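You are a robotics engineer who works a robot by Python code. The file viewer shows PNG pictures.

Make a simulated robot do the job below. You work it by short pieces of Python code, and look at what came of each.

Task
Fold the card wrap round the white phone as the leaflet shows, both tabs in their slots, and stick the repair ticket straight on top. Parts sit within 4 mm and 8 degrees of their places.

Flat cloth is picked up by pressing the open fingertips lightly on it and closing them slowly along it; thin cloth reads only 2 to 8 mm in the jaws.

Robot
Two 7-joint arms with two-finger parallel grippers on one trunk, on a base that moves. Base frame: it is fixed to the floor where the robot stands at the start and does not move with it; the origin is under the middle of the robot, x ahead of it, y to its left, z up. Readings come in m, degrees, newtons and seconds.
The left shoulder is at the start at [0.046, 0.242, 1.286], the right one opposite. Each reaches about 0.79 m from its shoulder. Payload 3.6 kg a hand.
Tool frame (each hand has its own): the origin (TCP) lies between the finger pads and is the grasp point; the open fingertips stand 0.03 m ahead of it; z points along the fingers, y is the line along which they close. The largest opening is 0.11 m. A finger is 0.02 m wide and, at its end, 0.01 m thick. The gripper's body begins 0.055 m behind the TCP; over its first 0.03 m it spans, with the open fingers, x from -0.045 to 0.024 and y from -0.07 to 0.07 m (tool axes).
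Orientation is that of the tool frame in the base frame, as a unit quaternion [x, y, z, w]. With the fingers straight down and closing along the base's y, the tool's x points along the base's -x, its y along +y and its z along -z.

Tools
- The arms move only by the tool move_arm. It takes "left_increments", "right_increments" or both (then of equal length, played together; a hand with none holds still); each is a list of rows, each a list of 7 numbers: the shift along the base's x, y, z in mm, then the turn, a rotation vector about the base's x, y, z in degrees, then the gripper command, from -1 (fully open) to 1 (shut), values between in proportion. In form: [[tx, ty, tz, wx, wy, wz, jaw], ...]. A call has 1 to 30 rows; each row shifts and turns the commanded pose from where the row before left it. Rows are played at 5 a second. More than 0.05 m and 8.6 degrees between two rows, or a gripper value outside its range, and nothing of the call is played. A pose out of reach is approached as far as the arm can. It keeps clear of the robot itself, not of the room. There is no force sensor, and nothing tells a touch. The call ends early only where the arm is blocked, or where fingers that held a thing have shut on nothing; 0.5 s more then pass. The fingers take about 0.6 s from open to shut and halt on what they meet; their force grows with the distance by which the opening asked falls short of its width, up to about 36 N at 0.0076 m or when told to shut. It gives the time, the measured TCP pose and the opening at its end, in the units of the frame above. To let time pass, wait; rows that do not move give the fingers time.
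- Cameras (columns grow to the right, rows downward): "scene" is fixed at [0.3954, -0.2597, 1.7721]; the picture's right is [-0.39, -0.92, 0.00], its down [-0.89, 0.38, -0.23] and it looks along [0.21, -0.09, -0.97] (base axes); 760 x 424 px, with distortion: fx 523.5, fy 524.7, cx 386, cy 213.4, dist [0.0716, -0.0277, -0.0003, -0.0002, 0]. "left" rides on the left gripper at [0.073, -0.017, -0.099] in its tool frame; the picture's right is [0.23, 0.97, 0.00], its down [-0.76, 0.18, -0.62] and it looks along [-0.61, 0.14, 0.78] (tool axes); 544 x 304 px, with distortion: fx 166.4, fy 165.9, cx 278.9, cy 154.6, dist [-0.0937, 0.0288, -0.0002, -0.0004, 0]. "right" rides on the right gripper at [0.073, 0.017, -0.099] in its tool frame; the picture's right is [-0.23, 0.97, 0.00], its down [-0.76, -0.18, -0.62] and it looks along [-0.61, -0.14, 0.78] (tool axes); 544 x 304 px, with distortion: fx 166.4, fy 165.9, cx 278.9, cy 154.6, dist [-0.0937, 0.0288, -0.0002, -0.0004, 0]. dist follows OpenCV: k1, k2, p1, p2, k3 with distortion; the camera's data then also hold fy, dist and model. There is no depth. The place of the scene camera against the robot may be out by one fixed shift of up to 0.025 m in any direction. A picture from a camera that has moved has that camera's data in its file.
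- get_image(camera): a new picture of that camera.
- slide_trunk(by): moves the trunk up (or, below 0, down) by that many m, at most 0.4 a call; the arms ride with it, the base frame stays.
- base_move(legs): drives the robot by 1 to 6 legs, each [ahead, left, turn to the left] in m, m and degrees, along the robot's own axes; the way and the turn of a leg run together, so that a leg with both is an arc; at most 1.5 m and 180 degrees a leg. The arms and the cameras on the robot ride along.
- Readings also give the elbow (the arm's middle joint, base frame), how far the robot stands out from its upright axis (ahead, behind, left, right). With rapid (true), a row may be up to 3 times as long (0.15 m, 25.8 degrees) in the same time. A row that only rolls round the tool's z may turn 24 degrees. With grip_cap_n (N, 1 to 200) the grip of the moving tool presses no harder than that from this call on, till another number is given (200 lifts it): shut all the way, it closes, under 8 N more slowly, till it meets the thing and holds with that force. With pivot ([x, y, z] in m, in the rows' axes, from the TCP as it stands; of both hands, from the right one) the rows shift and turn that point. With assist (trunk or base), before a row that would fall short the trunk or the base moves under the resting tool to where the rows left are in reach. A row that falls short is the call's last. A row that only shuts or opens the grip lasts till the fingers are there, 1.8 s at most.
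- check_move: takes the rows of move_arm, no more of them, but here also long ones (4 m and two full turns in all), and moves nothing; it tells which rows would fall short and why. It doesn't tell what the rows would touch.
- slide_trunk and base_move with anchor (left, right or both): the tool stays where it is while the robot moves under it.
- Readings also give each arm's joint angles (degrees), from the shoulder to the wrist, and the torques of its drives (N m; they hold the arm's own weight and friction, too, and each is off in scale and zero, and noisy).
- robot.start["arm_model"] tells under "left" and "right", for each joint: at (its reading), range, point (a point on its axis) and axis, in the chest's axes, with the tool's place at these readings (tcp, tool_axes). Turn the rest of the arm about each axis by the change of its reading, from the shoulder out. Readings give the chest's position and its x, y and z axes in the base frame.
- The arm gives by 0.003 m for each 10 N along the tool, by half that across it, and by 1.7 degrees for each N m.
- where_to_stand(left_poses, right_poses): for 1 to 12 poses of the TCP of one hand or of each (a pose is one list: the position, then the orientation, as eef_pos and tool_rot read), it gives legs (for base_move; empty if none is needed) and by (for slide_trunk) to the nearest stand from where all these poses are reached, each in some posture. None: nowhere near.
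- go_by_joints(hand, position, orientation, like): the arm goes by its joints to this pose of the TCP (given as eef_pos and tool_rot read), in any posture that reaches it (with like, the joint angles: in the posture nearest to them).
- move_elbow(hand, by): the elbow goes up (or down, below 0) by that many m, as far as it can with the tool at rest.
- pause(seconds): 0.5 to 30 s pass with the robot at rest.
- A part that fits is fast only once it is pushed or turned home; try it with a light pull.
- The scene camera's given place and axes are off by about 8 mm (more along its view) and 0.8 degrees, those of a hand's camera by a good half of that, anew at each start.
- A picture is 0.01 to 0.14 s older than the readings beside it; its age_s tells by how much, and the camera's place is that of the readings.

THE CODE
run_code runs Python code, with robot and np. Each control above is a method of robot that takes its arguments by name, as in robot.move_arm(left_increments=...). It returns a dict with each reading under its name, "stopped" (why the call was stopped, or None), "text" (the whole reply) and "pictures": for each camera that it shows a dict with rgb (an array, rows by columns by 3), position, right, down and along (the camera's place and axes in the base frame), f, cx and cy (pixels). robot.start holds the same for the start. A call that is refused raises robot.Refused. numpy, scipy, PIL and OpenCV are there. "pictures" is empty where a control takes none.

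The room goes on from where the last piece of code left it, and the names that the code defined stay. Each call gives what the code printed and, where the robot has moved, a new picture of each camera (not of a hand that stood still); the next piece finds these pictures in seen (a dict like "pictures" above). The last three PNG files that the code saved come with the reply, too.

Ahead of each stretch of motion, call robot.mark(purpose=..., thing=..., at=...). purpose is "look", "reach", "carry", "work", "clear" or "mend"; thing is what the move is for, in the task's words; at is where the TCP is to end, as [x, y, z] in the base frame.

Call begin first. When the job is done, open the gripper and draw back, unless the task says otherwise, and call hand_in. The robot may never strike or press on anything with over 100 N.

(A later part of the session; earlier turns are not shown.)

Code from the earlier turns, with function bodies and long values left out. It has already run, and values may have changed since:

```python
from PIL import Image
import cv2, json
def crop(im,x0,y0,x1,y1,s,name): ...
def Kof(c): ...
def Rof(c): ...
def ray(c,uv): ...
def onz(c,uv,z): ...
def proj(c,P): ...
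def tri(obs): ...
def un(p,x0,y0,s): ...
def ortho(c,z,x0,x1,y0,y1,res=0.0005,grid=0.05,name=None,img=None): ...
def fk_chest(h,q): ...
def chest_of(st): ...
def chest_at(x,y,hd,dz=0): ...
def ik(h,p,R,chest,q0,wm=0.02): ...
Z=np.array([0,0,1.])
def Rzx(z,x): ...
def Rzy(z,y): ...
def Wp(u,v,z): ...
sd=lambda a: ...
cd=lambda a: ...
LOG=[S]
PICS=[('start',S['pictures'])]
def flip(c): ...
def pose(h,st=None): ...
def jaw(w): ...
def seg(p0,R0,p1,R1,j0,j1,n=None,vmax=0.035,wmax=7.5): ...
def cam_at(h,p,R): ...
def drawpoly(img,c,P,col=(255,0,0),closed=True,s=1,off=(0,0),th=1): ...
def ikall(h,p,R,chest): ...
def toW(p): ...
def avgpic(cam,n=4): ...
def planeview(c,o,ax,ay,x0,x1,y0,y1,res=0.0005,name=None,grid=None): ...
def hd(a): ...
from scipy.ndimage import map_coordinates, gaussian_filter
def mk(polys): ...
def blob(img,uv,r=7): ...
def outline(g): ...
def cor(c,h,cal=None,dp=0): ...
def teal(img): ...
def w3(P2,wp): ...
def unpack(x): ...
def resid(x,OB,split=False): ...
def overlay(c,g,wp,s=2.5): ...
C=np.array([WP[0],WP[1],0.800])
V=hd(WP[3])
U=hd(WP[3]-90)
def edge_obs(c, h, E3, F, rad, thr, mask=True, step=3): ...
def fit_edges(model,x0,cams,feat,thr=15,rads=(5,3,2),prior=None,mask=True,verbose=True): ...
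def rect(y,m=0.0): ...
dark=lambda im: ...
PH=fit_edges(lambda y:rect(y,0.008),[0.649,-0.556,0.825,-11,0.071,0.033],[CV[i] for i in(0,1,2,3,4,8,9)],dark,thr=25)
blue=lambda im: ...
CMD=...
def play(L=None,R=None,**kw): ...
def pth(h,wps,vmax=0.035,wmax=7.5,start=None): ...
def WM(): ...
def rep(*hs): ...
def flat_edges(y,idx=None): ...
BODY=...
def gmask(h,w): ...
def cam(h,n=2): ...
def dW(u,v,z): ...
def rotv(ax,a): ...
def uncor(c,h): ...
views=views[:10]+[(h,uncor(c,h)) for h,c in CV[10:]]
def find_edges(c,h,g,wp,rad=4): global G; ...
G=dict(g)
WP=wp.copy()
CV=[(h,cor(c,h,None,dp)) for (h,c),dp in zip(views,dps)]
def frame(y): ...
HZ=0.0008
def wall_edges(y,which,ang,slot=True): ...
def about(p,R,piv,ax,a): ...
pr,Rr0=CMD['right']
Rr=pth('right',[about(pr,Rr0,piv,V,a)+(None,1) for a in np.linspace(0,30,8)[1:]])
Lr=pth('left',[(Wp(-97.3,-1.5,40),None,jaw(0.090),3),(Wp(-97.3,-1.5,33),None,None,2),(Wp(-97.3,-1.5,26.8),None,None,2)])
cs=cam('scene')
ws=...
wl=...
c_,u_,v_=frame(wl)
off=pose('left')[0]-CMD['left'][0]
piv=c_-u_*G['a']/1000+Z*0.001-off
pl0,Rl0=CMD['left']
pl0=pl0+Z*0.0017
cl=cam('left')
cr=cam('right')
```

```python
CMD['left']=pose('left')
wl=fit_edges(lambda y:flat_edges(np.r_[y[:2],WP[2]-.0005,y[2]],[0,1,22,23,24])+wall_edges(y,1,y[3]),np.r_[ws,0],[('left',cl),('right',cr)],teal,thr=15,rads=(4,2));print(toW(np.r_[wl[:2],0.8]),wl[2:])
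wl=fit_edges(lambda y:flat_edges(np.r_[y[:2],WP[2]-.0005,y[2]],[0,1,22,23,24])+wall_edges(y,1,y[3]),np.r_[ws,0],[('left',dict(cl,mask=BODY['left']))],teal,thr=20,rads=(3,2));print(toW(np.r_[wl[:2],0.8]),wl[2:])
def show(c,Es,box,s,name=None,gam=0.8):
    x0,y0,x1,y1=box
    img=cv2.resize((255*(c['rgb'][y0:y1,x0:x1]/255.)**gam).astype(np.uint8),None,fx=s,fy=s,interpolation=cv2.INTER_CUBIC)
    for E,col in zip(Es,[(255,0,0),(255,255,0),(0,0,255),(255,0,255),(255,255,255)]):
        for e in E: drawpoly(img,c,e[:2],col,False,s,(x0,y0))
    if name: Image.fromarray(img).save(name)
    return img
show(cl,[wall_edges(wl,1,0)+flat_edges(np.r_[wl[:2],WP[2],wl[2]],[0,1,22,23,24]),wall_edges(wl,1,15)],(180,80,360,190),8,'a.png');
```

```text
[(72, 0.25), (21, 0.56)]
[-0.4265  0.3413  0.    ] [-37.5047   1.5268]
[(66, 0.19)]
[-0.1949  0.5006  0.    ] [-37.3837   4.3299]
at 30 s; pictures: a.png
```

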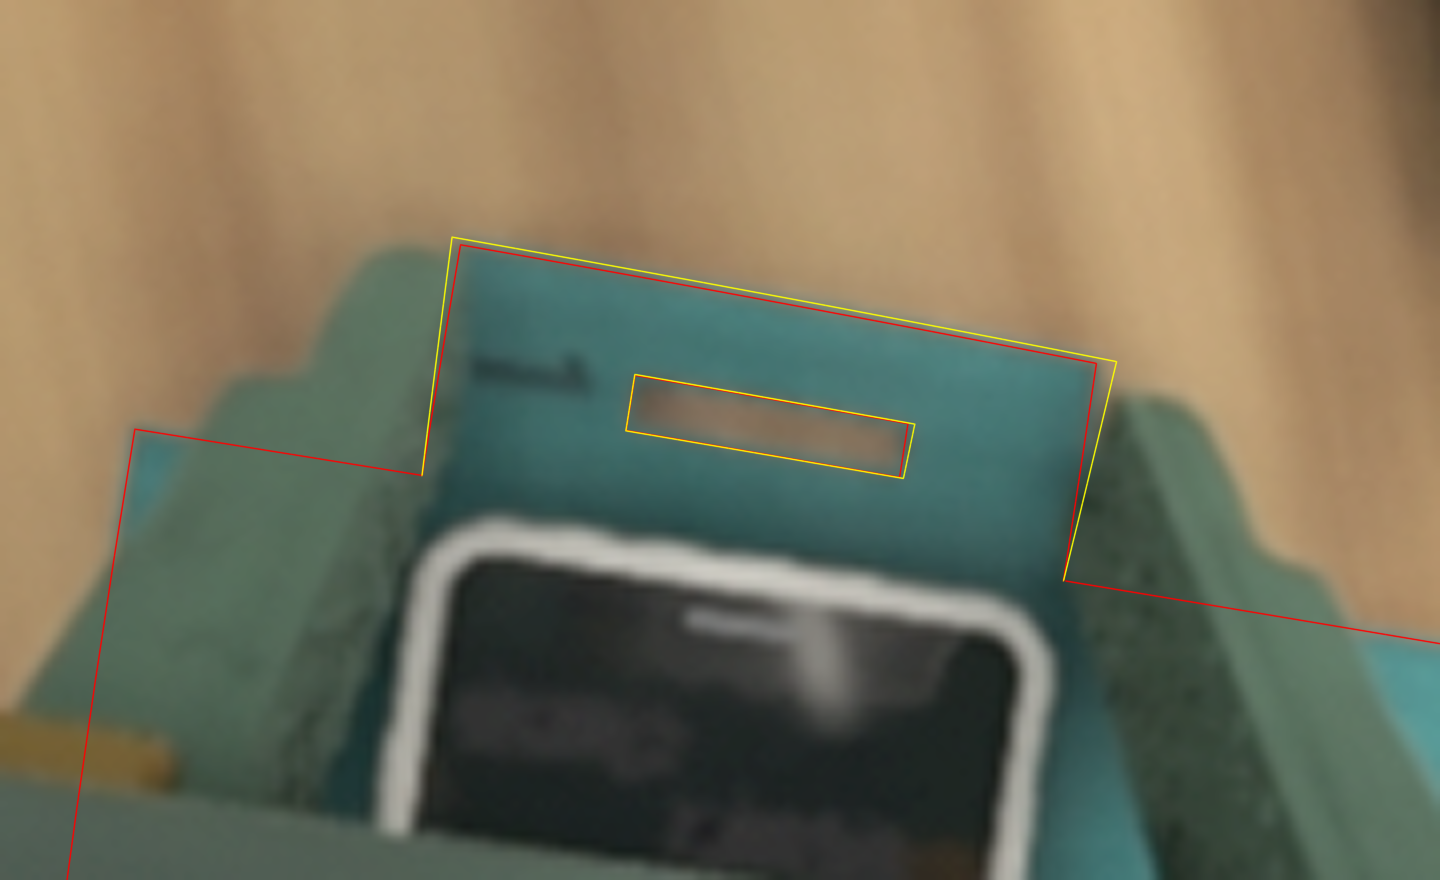

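```python
def setW(y):
    global C,U,V,WY
    WY=np.array(y[:3],float);C,U,V=frame(y)
setW(np.r_[Wp(-0.4,-0.3,0)[:2],-37.5])
robot.mark(purpose='mend',thing='wall 1 of the card wrap',at=list(Wp(-107,0,30)))
Rl=Rzx(-Z,-U);Rr30=rotv(V,30)@Rzx(-Z,U)
Lr=pth('left',[(Wp(-80,-1,38),rotv(V,33)@Rl,jaw(0.088),1),(Wp(-107,-1,36),Rl,None,5),(Wp(-107,-1,28.3),None,None,3)])
pr=CMD['right'][0]
Rr=pth('right',[(None,None,None,2),(pr+Z*0.008,Rr30,None,1),(pr+dW(-45,1,8),None,None,3),(pr+dW(-45,1,-3),None,None,3)])
st=play(L=Lr,R=Rr);rep()
st=play(L=[[0,0,0,0,0,0,jaw(0.066)]],grip_cap_n=7);rep('left')
cl=cam('left');crop(cl['rgb'],180,60,400,210,6,'a.png')
```

```text
left t 31.8 W [-107.    -0.8   29.9] tip [-107.    -0.7   -0.1] err [0.  0.2 1.6] [ 0.1 -0.1  0.2] w 0.0873 
   q [82.6, 31.0, -104.5, 97.7, 97.5, -83.2, -17.9] tau [13.49, 0.49, 6.29, 0.08, 0.03, -0.5, 0.07]
right t 31.8 W [25.9  1.4 31.9] tip [10.7  1.2  6.1] err [1.  0.9 4.5] [-0.1  0.5  0.3] w 0.0943 
   q [56.4, 26.8, -83.3, 109.0, 63.4, -70.6, 34.8] tau [6.64, 0.62, 3.41, 2.64, -0.22, 0.03, 0.06]
left t 33.0 W [-106.8   -1.    29.9] tip [-106.8   -0.9   -0.1] err [0.2 0.  1.6] [ 0.1 -0.1  0.2] w 0.0756 
   q [82.6, 30.9, -104.6, 97.8, 97.5, -83.3, -17.7] tau [13.36, -0.21, 6.2, -0.25, 0.05, -0.49, 0.08]
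at 33 s; pictures: scene, right, left, a.png
```

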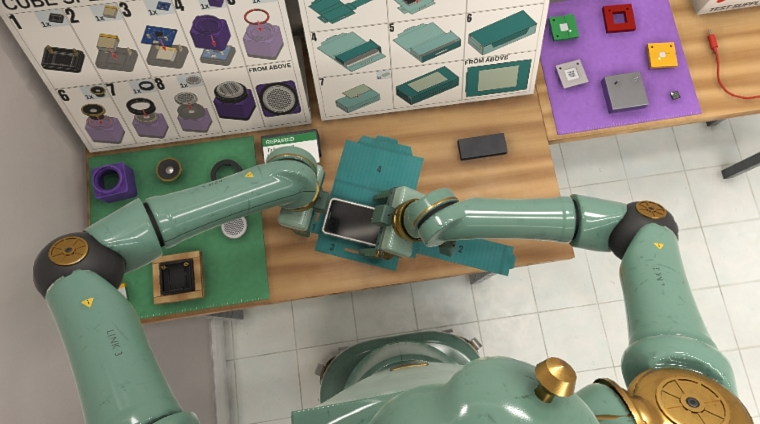

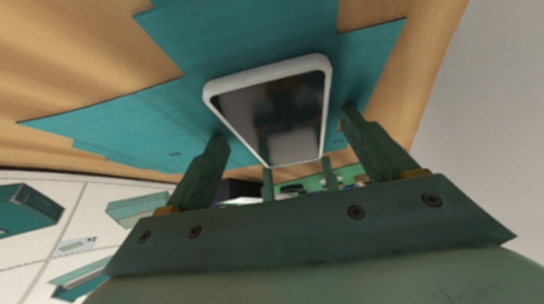

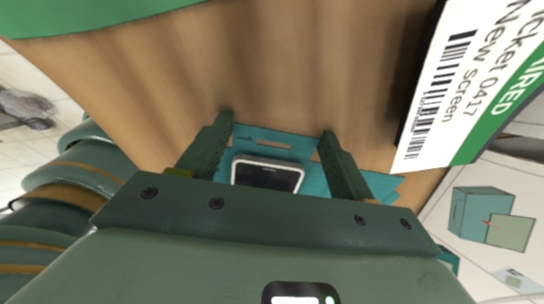

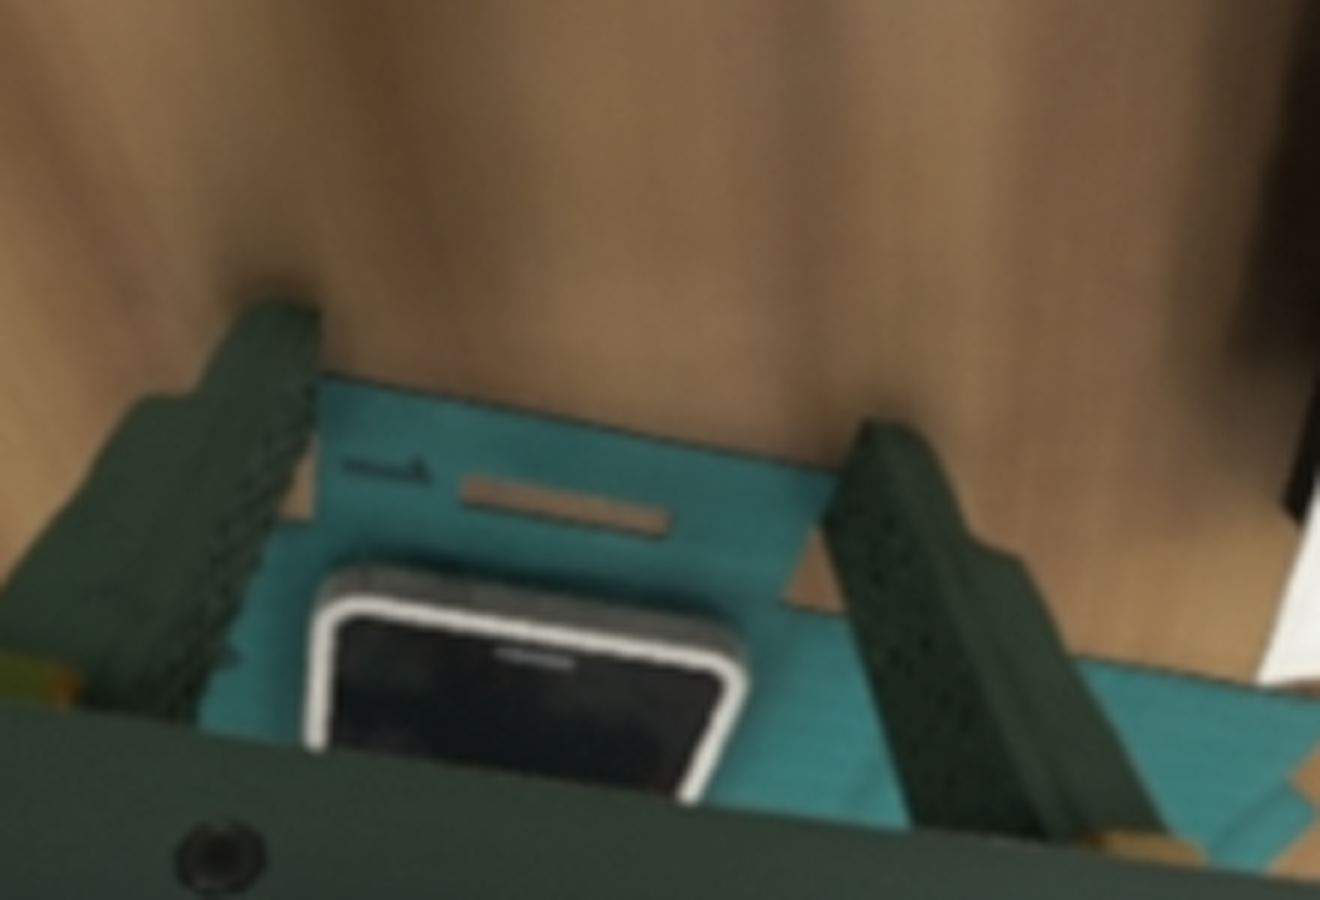

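```python
def spiral(H,ths,ss):
    out=[];acc=np.zeros(2)
    for i in range(1,len(ths)):
        m=(ths[i]+ths[i-1])/2;acc+=np.array([-cd(m),sd(m)])*(ss[i]-ss[i-1])
        out.append(np.array([H*(cd(ths[0])-cd(ths[i])),H*(sd(ths[i])-sd(ths[0]))])-acc)
    return out
sp=spiral(26.6,[0,8,20,35,52,70],[0,1.2,3.4,6,8.5,10.5]);print(sp)
p0=CMD['left'][0]+Z*0.0013
robot.mark(purpose='work',thing='wall 1 of the card wrap',at=list(p0+dW(sp[-1][0],0,sp[-1][1])))
st=play(L=pth('left',[(p0+dW(a,0,b),None,None,1) for a,b in sp]));rep()
cl=cam('left');crop(cl['rgb'],180,60,400,210,6,'a.png');cr=cam('right');crop(cr['rgb'],200,90,380,210,7,'b.png')
```

```text
[array([1.4559, 3.6183]), array([4.9359, 8.4818]), array([10.4485, 13.4407]), array([17.6748, 17.4237]), array([25.9233, 19.7092])]
left t 34.4 W [-78.8  -1.2  51.4] tip [-79.   -1.1  21.4] err [ 2.3 -0.2  2.1] [ 0.1  0.5 -0. ] w 0.0757 
   q [85.2, 28.3, -104.8, 100.6, 99.7, -86.2, -12.0] tau [12.83, -1.63, 7.44, 0.44, 0.25, 0.4, -0.09]
right t 34.4 W [26.   1.7 31.8] tip [10.7  1.7  6. ] err [1.1 1.3 4.4] [-0.   0.5  0.1] w 0.0943 
   q [56.3, 26.9, -83.3, 109.1, 63.3, -70.7, 34.9] tau [5.74, 0.32, 3.0, 2.98, -0.01, 0.14, -0.02]
at 34 s; pictures: scene, left, a.png, b.png
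```

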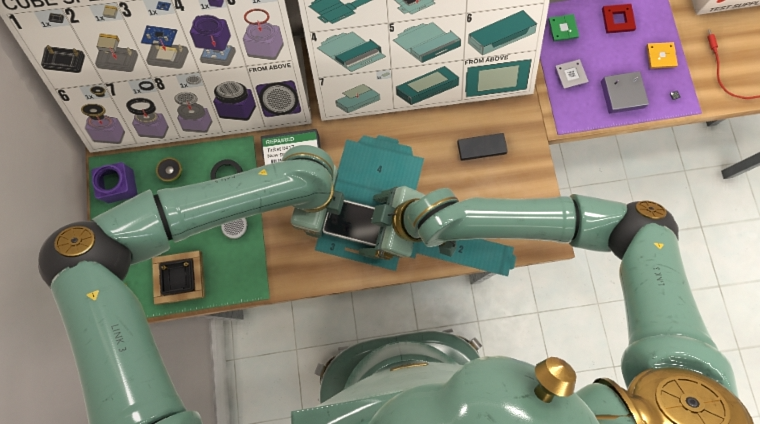

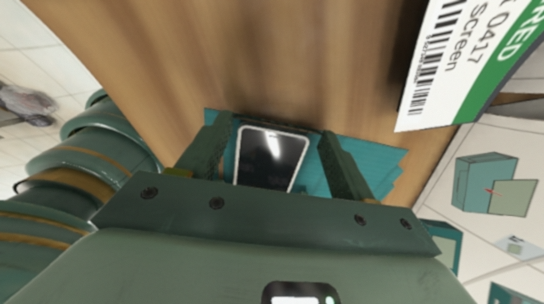

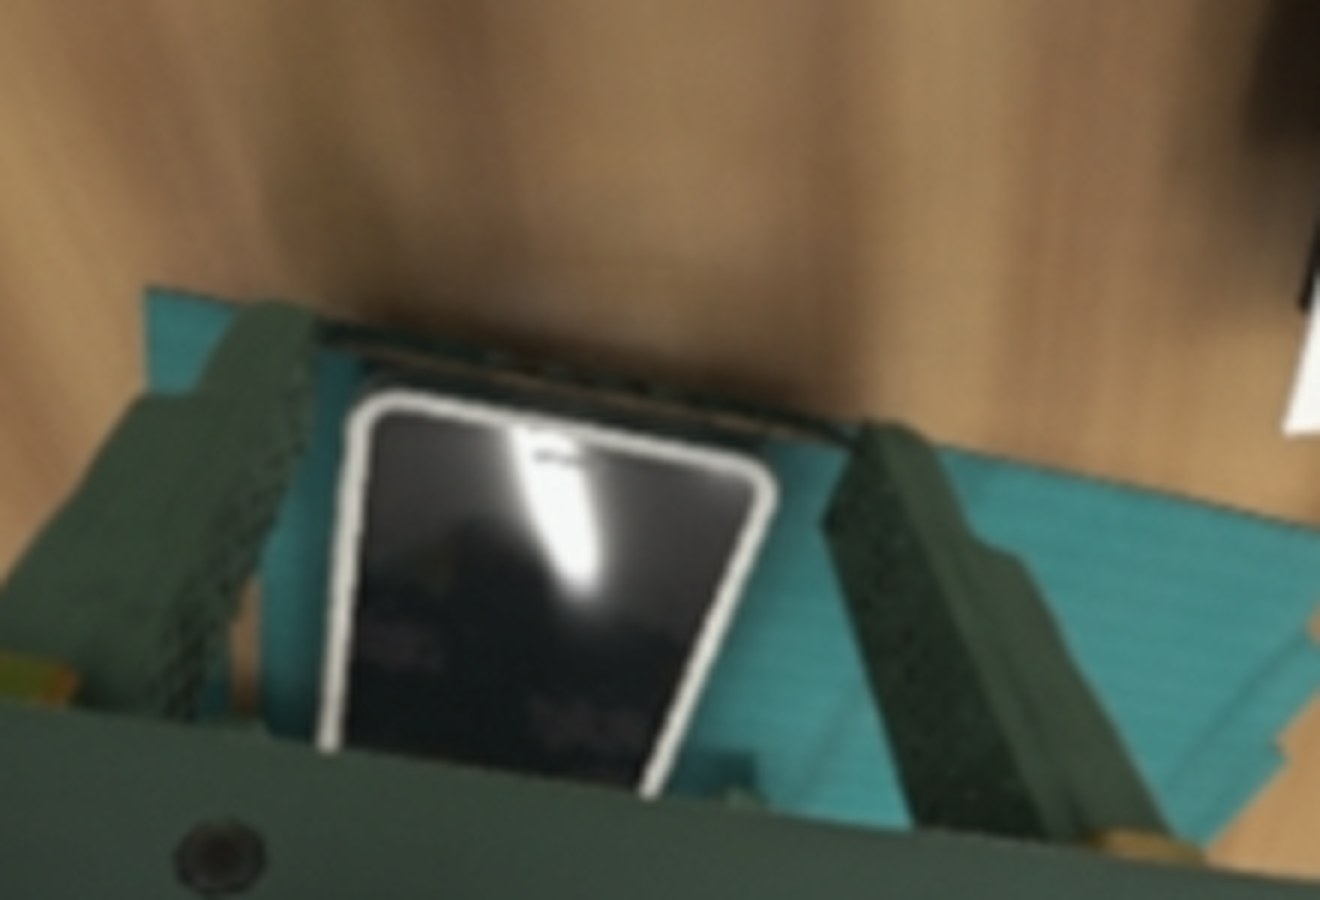

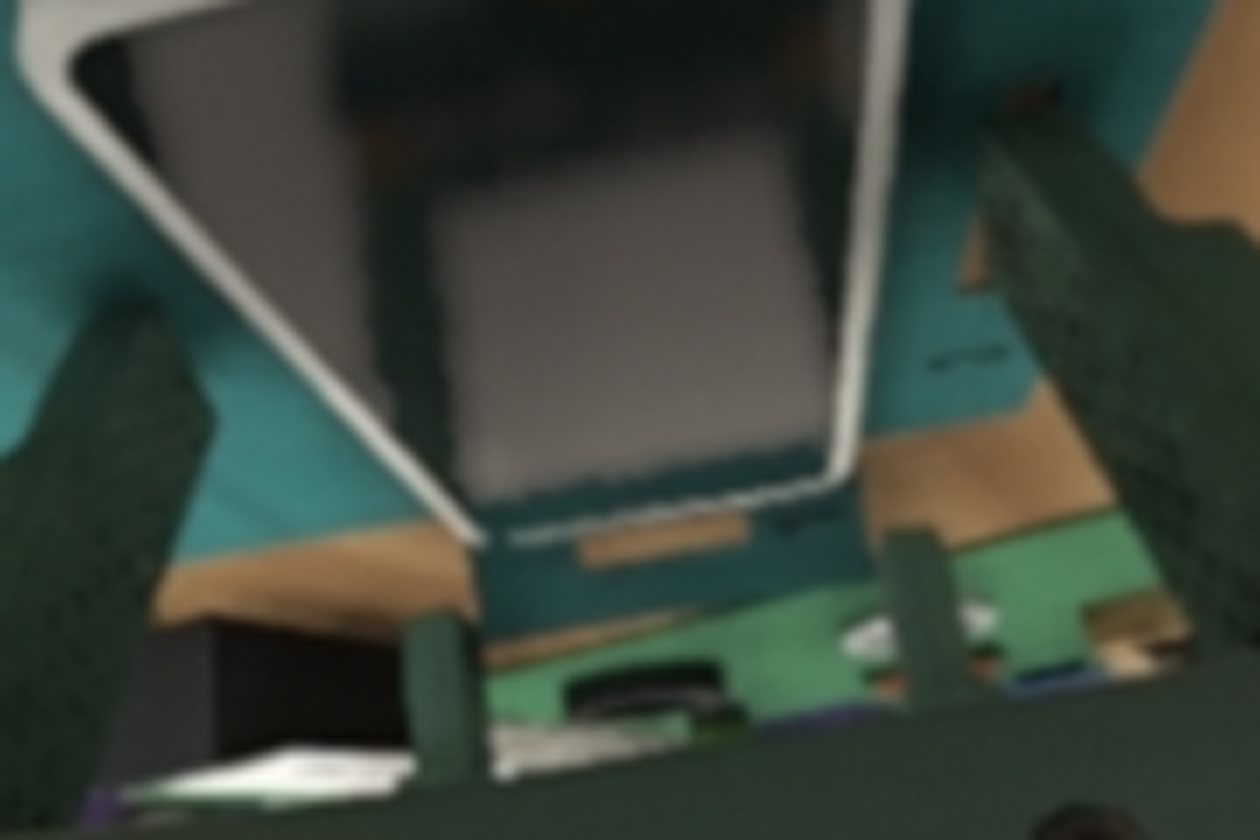

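```python
sp=spiral(25,[67,80,95,106,113],[0,0.4,0.8,1.0,1.2]);print(sp)
p0=CMD['left'][0]
robot.mark(purpose='work',thing='wall 1 of the card wrap',at=list(p0+dW(sp[-1][0],0,sp[-1][1])))
st=play(L=pth('left',[(p0+dW(a,0,b),None,None,1) for a,b in sp]));rep()
cl1=cam('left');cr1=cam('right')
show(cl1,[wall_edges(WY,1,90),wall_edges(WY,1,112)],(180,50,380,190),7,'a.png',0.6)
if not st['stopped']: st=play(L=[[0,0,0,0,0,0,jaw(0.088)]]);rep('left')
cl=cam('left');cr=cam('right')
show(cl,[wall_edges(WY,1,90),wall_edges(WY,1,70)],(180,50,380,190),7,'b.png',0.6)
show(cr,[wall_edges(WY,1,90),wall_edges(WY,1,70)],(230,130,360,200),10,'c.png',0.6);
```

```text
[array([5.5407, 1.224 ]), array([12.0782,  1.1091]), array([16.7538,  0.0391]), array([19.5644, -1.1683])]
left t 35.7 W [-59.9   0.7  48.5] tip [-60.1   0.7  18.5] err [1.6 1.7 0.4] [ 0.   0.4 -0. ] w 0.0756 
   q [85.0, 25.7, -105.1, 100.7, 99.3, -86.4, -9.1] tau [12.82, -1.58, 7.41, 0.92, 0.33, 0.23, 0.01]
right t 35.7 W [26.   1.7 31.8] tip [10.7  1.7  6. ] err [1.1 1.3 4.4] [-0.   0.6  0. ] w 0.0943 
   q [56.3, 27.0, -83.3, 109.2, 63.2, -70.6, 34.9] tau [6.25, 0.07, 2.93, 2.59, -0.01, 0.08, -0.01]
left t 36.2 W [-58.1  -0.2  47.5] tip [-58.1  -0.1  17.5] err [ 3.4  0.8 -0.6] [0.3 0.  0.2] w 0.0884 
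   q [84.8, 25.9, -104.9, 100.9, 99.1, -86.0, -9.3] tau [13.88, 0.71, 7.33, 0.09, -0.1, -0.36, 0.02]
at 36 s; pictures: scene, left, a.png, b.png, c.png
```

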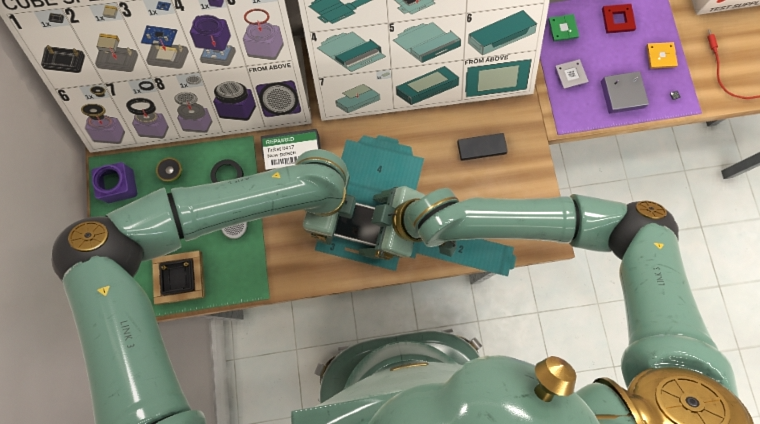

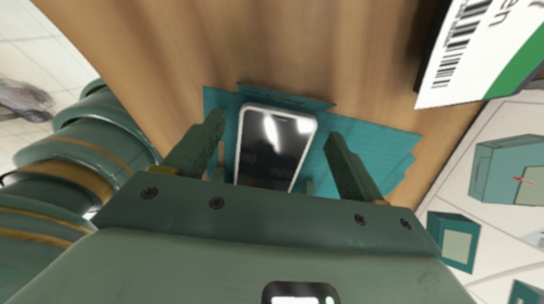

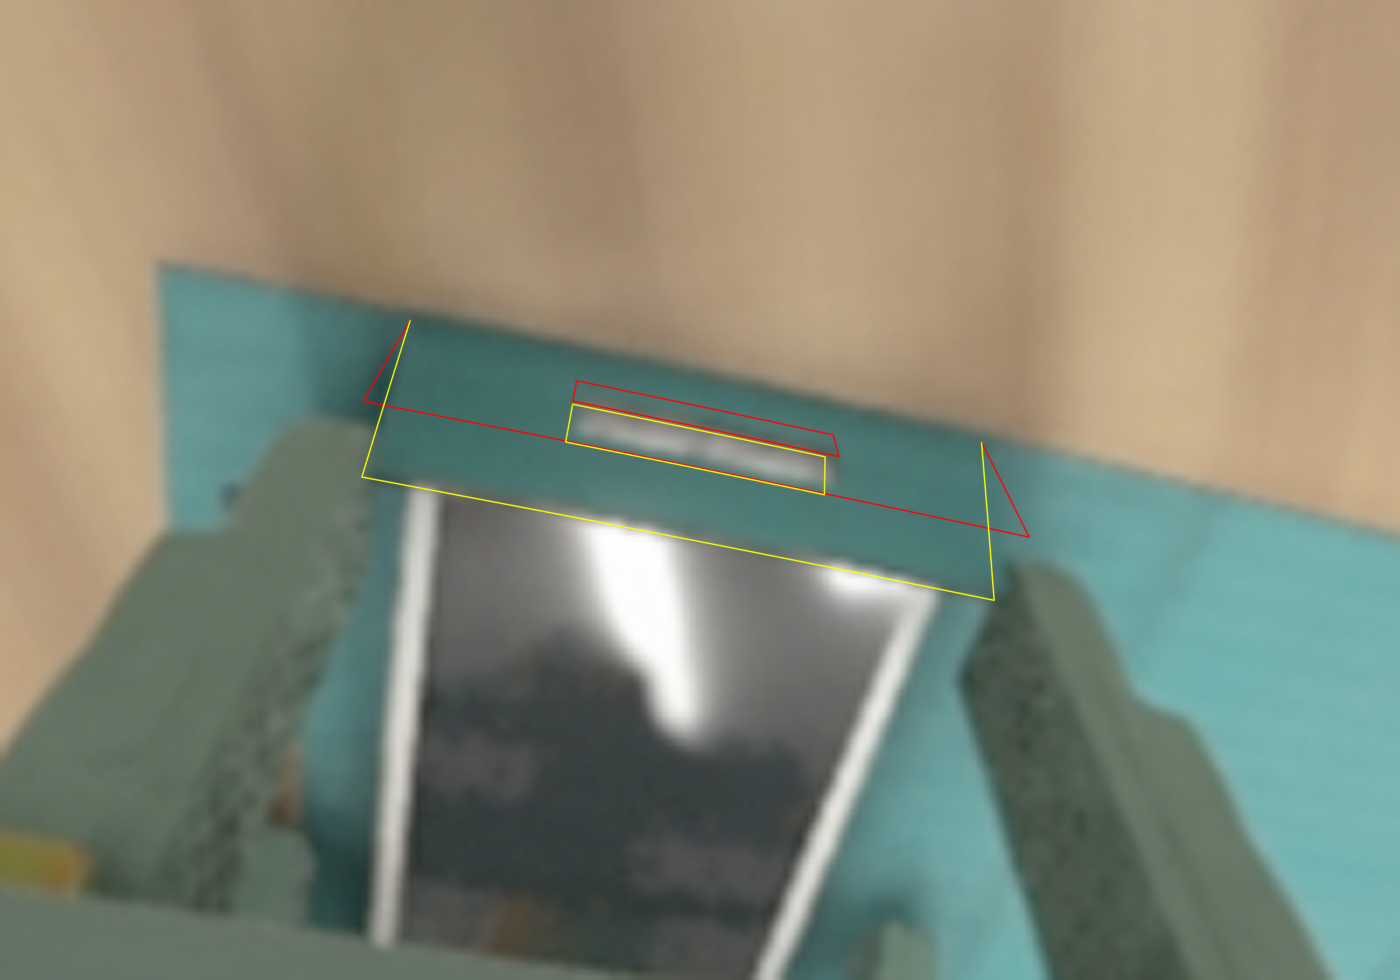

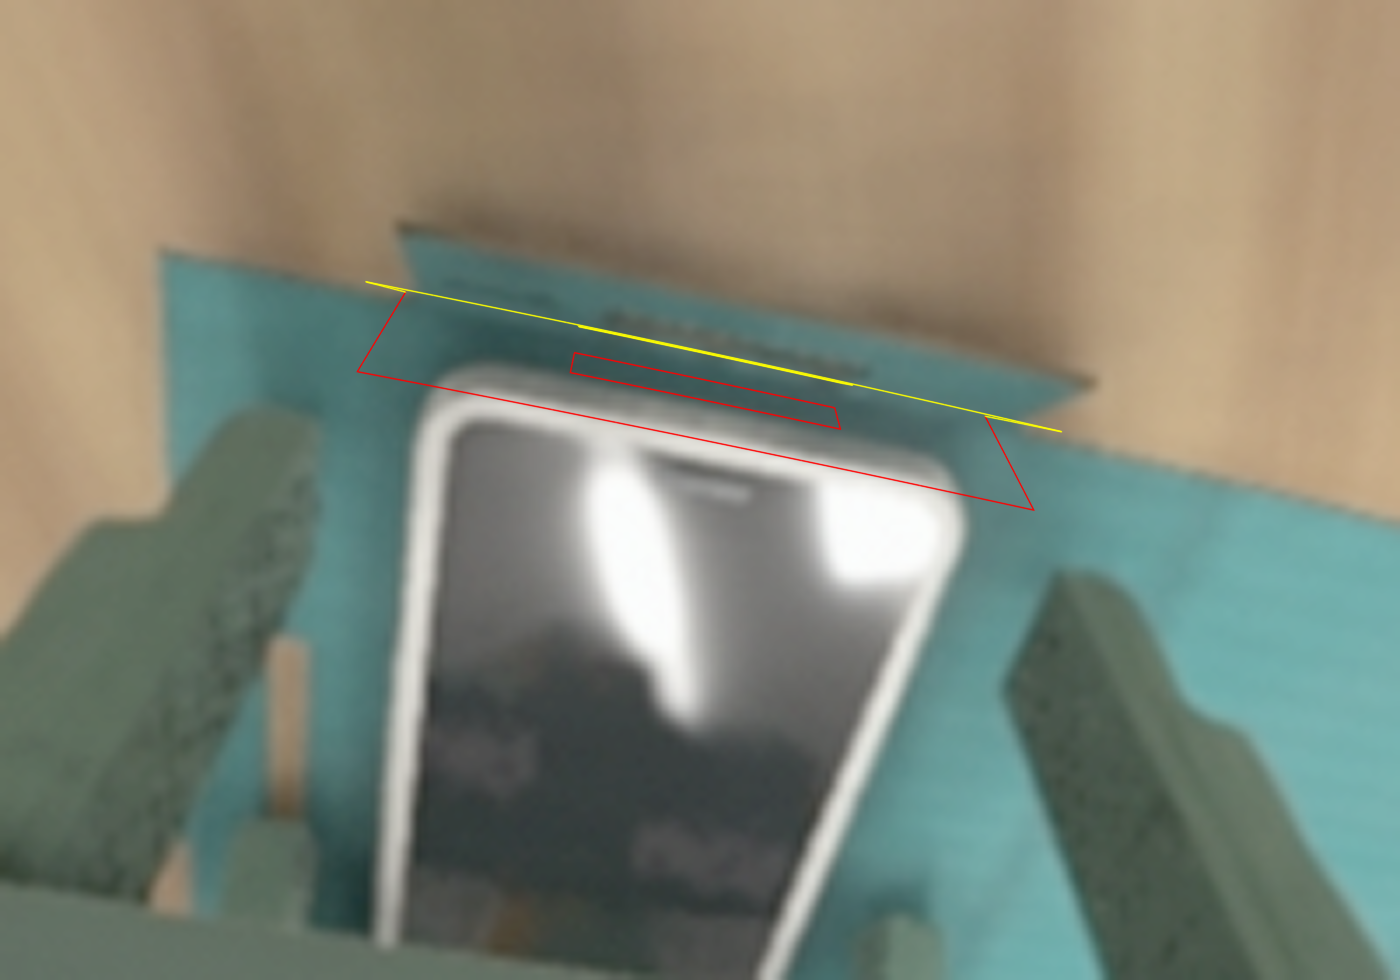

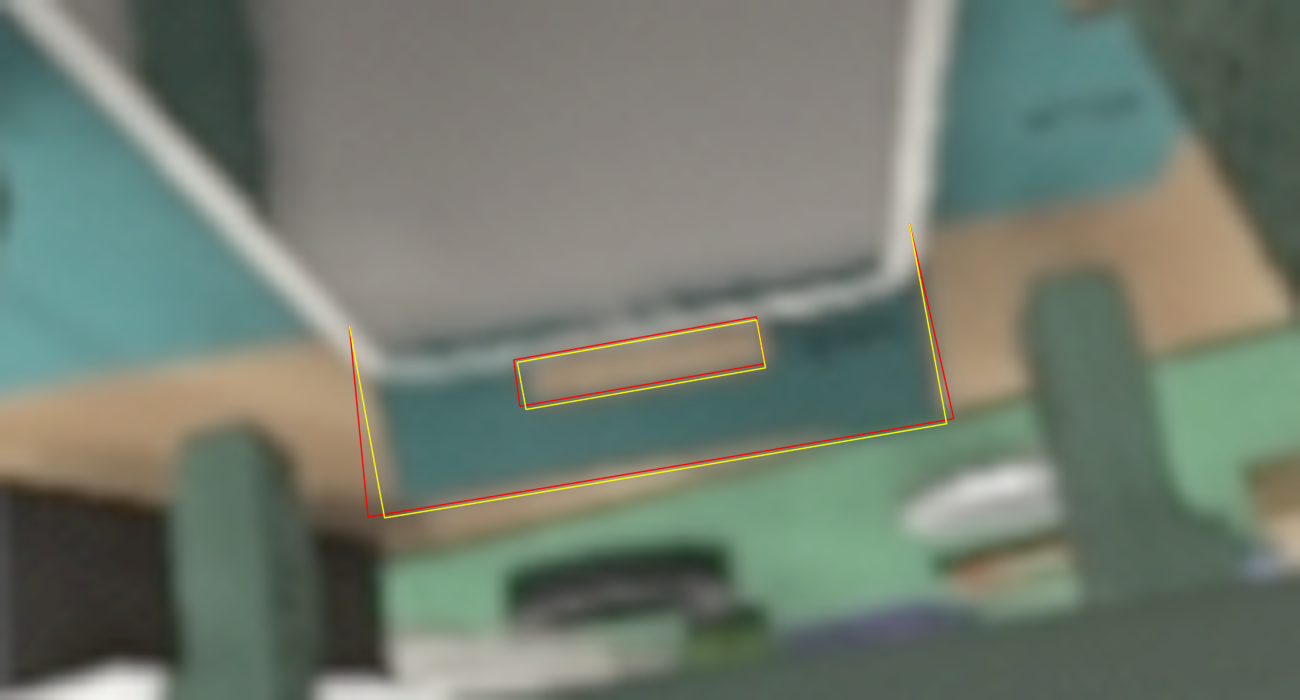

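```python
for c,a0 in((cl1,111),(cl,50)):
    wl=fit_edges(lambda y:flat_edges(np.r_[y[:2],WP[2]-.0005,y[2]],[0,1,22,23,24])+wall_edges(y,1,y[3],False),np.r_[WY,a0],[('left',c)],teal,thr=10,rads=(3,2));print(toW(np.r_[wl[:2],0.8]),wl[2:])
ph=fit_edges(lambda y:rect(np.r_[y,PH[4:]],0.008),np.r_[Wp(0,0,9.5),WY[2]],[('left',cl)],dark,thr=25,rads=(3,2));print(toW(ph[:3]),ph[3])
ph=fit_edges(lambda y:rect(np.r_[y,PH[4:]],0.008),np.r_[Wp(0,0,9.5),WY[2]],[('right',cr)],dark,thr=25,rads=(3,2));print(toW(ph[:3]),ph[3])
c_,u_,v_=frame(WP[[0,1,3]]);c_=c_+Z*0.0014
import scipy.signal as sg
for i in(0,1,2,3,6,7,9):
    h,c=CV[i]
    us=np.arange(60,290,0.25);vs=np.linspace(-11,11,23)
    P=c_+us[:,None,None]*u_/1000+vs[None,:,None]*v_/1000;uv=proj(c,P.reshape(-1,3))
    pr=map_coordinates(c['rgb'][...,1].astype(float),[uv[:,1],uv[:,0]],order=1).reshape(len(us),-1).mean(1)
    pr=gaussian_filter(pr,3);k,_=sg.find_peaks(-pr,prominence=3);print(h,'u',us[k])
for i in(0,2,3,8,11):
    h,c=CV[i]
    us=np.arange(-50,183,0.25);vs=np.linspace(-17,17,23)
    P=c_+us[:,None,None]*v_/1000+vs[None,:,None]*u_/1000;uv=proj(c,P.reshape(-1,3))
    pr=map_coordinates(c['rgb'][...,1].astype(float),[uv[:,1],uv[:,0]],order=1).reshape(len(us),-1).mean(1)
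    pr=gaussian_filter(pr,3);k,_=sg.find_peaks(-pr,prominence=3);print(h,'v',us[k])
o=[planeview(CV[i][1],c_,u_,v_,0.24,0.30,-0.035,0.035,0.00015,grid=0.01) for i in(1,2,3)]
Image.fromarray(np.hstack(o)).save('a.png')
crop(flip(PICS[4][1]['right']),400,50,544,200,9,'b.png')
```

```text
[(78, 0.39)]
[-0.97    0.6194  0.    ] [-37.5684 111.2331]
[(77, 0.2)]
[1.0235 1.7641 0.    ] [-37.5963  56.103 ]
[(41, 0.11)]
[ 0.5368  1.8434 11.6006] -37.79908074840018
[(77, 0.14)]
[ 0.3672 -1.2555 11.0973] -37.64465788243532
scene u [ 78.75 105.25 185.   264.5  280.75]
left u [ 78.5  105.25 184.75 264.5  280.25]
left u [ 78.5  105.   185.25 264.75 280.5 ]
left u [ 78.5  105.   185.   264.5  280.25]
right u [104.5  184.25 265.  ]
right u [264.25]
right u [110.75 185.   247.75 264.25 280.  ]
scene v [-40.75  41.25  71.   110.25 155.75 172.5 ]
left v [-40.75  41.5   71.25 111.75 173.75]
left v [-40.75  41.25  71.   111.25]
right v [155.5 172.5]
right v [-41.    -4.    35.75  44.75 110.75 156.   172.5 ]
at 36 s; pictures: a.png, b.png
```

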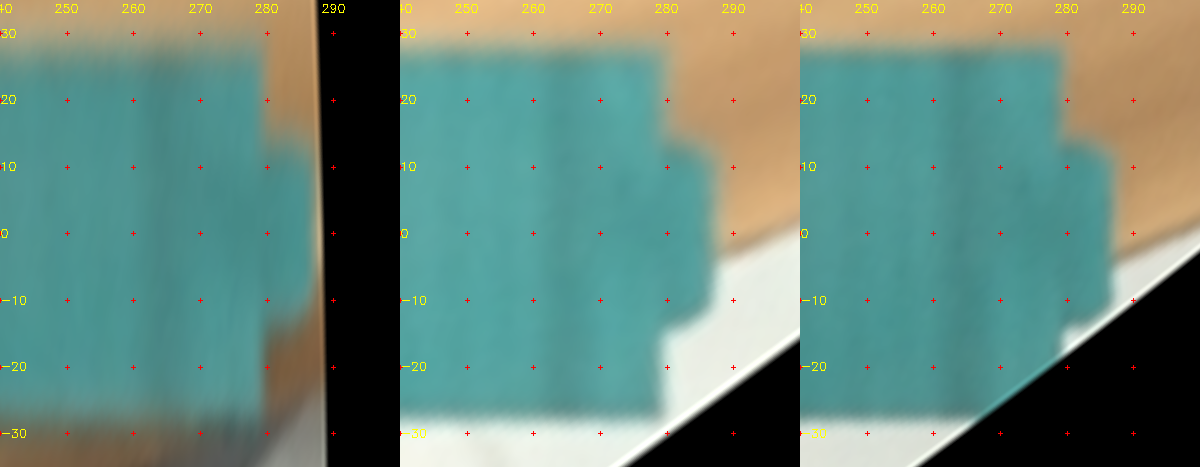

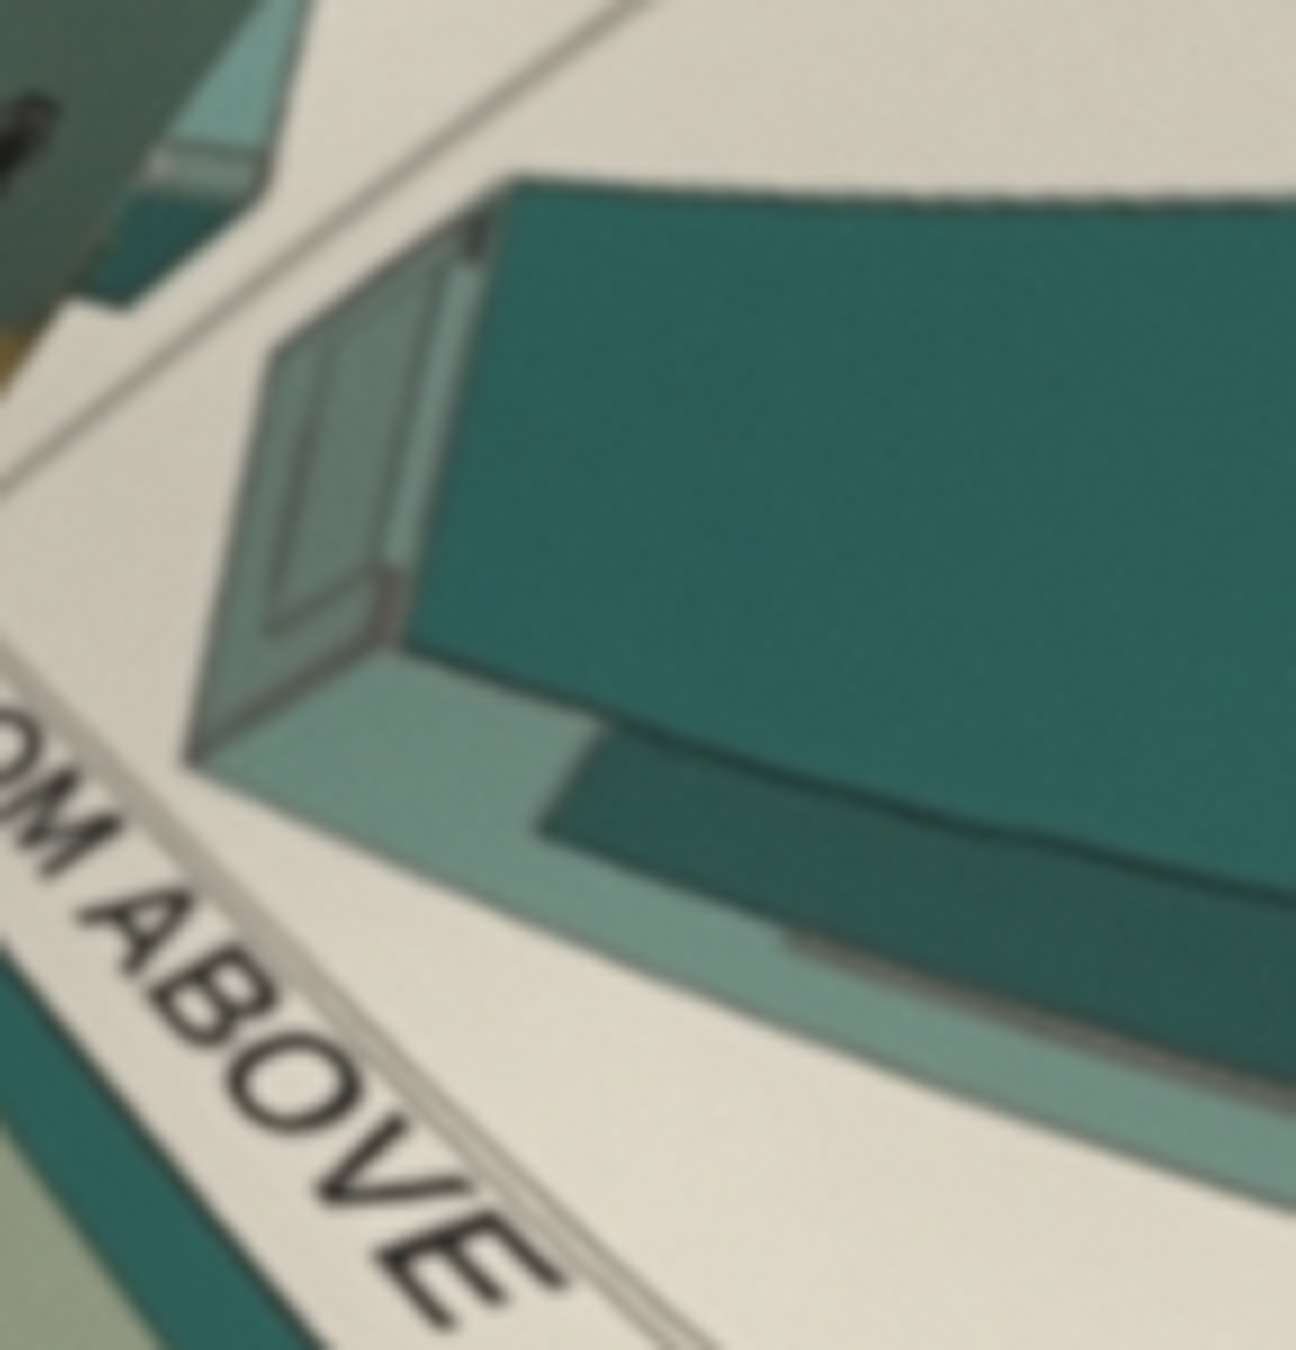

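```python
def edge_line(y): 
    n=hd(y[1]);l=hd(y[1]+90);return [(n*y[0]+l*(-0.48)+Z*0.8,n*y[0]+l*0.0+Z*0.8,-n)]
wood=lambda im:im[...,0].astype(float)-im[...,2]
TE=fit_edges(edge_line,[0.527,-14.1],[CV[2],CV[3],CV[11]],wood,thr=12,rads=(5,2));print(TE)
nE=hd(TE[1]);print('centre inside by',C@nE-TE[0],U@nE,V@nE)
def inside(u,v): return 1000*(Wp(u,v,0)@nE-TE[0])
print([round(inside(*p),1) for p in[(279.5,-28),(264.5,-28),(267,-16),(287,-12),(78,-69.5)]])
def RgR(g): return Rzx(-U*cd(g)-Z*sd(g),U*sd(g)-Z*cd(g))     # right: camera on the +u / lower side
def RgL(g): return Rzx(-U*cd(g)-Z*sd(g),-U*sd(g)+Z*cd(g))    # left: camera on the -u / lower side
def at(P,R,loc): return P-R@(np.array(loc)/1000)
K=(-9.5,0,30)
def wk(u,v,z,g,j=None,n=None): return (at(Wp(u,v,z),RgR(g),K),RgR(g),j,n)
w1=[wk(8,0,30,60,None,2),wk(280,-22,28,38,1,8),wk(305,-26,10,35,1,2),wk(297,-26,-14,35,1,2),wk(268,-26,-14,35,1,2)]
r=robot.check_move(right_increments=pth('right',w1));print(r)
q=np.array(LOG[-1]['right_joint angles'])
for w in w1+[wk(92+150*cd(a),-24,5+150*sd(a),g) for a,g in((30,30),(60,30),(90,35),(135,55),(175,75))]:
    q,e,el=ik('right',w[0],w[1],chest_of(LOG[-1]),q);print(np.round(q),round(e,2),el)
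```

```text
[(72, 0.17), (67, 0.34), (19, 1.45)]
[  0.5286 -14.7722]
centre inside by 0.11815176275285588 -0.38635408364440216 0.9223505418501657
[np.float64(-15.7), np.float64(-9.9), np.float64(0.2), np.float64(-3.8), np.float64(23.9)]
{'stopped': None, 'text': 'every row is in reach', 'every row is in reach': '', 'pictures': {}}
[ 57.  28. -81. 112.  66. -75.  37.] 0.0 [ 0.3802 -0.6402  1.0188]
[  55.   85. -109.  128.   -5.    5.   40.] 0.0 [ 0.1496 -0.7763  1.1619]
[ 33.  86. -91. 122.  11.  16.  14.] 0.0 [ 0.1393 -0.7739  1.1569]
[ 31.  81. -90. 118.  15.  15.  10.] 0.0 [ 0.1486 -0.7709  1.1337]
[ 29.  78. -86. 119.  14.   9.  15.] 0.0 [ 0.1563 -0.7674  1.1162]
[ 47.  82. -94. 134.  16.   1.  25.] 0.0 [ 0.1603 -0.7755  1.1482]
[ 59.  77. -95. 143.  32. -16.  28.] 0.0 [ 0.1941 -0.7757  1.14  ]
[ 61.  59. -85. 142.  46. -43.  39.] 0.0 [ 0.2794 -0.7502  1.0951]
[ 71.  27. -87. 121.  70. -75.  51.] 0.0 [ 0.4202 -0.643   1.0743]
[ 68.   7. -90.  93.  82. -88.  46.] 0.0 [ 0.4573 -0.5431  1.0508]
at 36 s; pictures: scene
```

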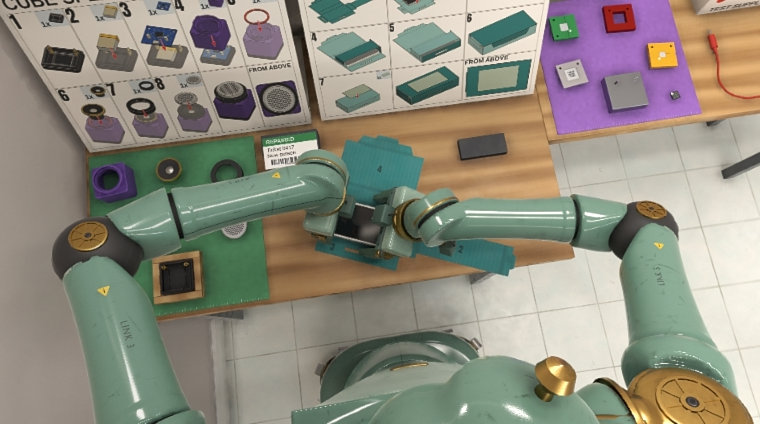

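```python
cs=cam('scene')
ws=fit_edges(lambda y:flat_edges(np.r_[y[:2],WP[2],y[2]],[0,1,6,7,8,9,10,15,16,17,18,19,20,21,22,23,24]),WY,[('scene',cs)],teal,thr=15,rads=(3,2));print(toW(np.r_[ws[:2],0.8]),ws[2])
setW(ws)
robot.mark(purpose='reach',thing='strap 2 of the card wrap',at=list(wk(269,-26,-14,35)[0]))
w1=[wk(6,0,28,60,None,2),wk(280,-24,28,38,1,7),wk(303,-26,12,35,1,1),wk(298,-26,-14,35,1,2),wk(269,-26,-14,35,1,3)]
Lr=pth('left',[(Wp(-62,0,68),None,None,2),(Wp(-150,0,95),RgL(125),None,7)])
st=play(L=Lr,R=pth('right',w1));rep()
cs=cam('scene');crop(cs['rgb'],440,210,600,330,8,'a.png')
```

```text
[(62, 0.09)]
[ 0.2597 -0.087   0.    ] -37.527330316607255
left t 40.5 W [-150.1    1.3   95.5] tip [-133.     1.3   70.9] err [-0.1  1.3  0.5] [-0.   0.1  0.2] w 0.0884 
   q [75.8, 45.9, -86.0, 88.6, 133.4, -81.1, -56.8] tau [14.32, 2.11, 7.82, 0.49, 0.38, -0.16, 0.05]
right t 40.5 W [299.5 -26.   -3.3] tip [274.8 -26.1 -20.3] err [0.5 0.  1.3] [-0.   0.4  0.4] w 0.0002 
   q [45.1, 77.9, -104.5, 119.2, 34.3, 12.1, -5.8] tau [2.86, 9.57, 2.66, 3.57, -0.11, 0.77, 0.02]
at 41 s; pictures: scene, right, left, a.png
```

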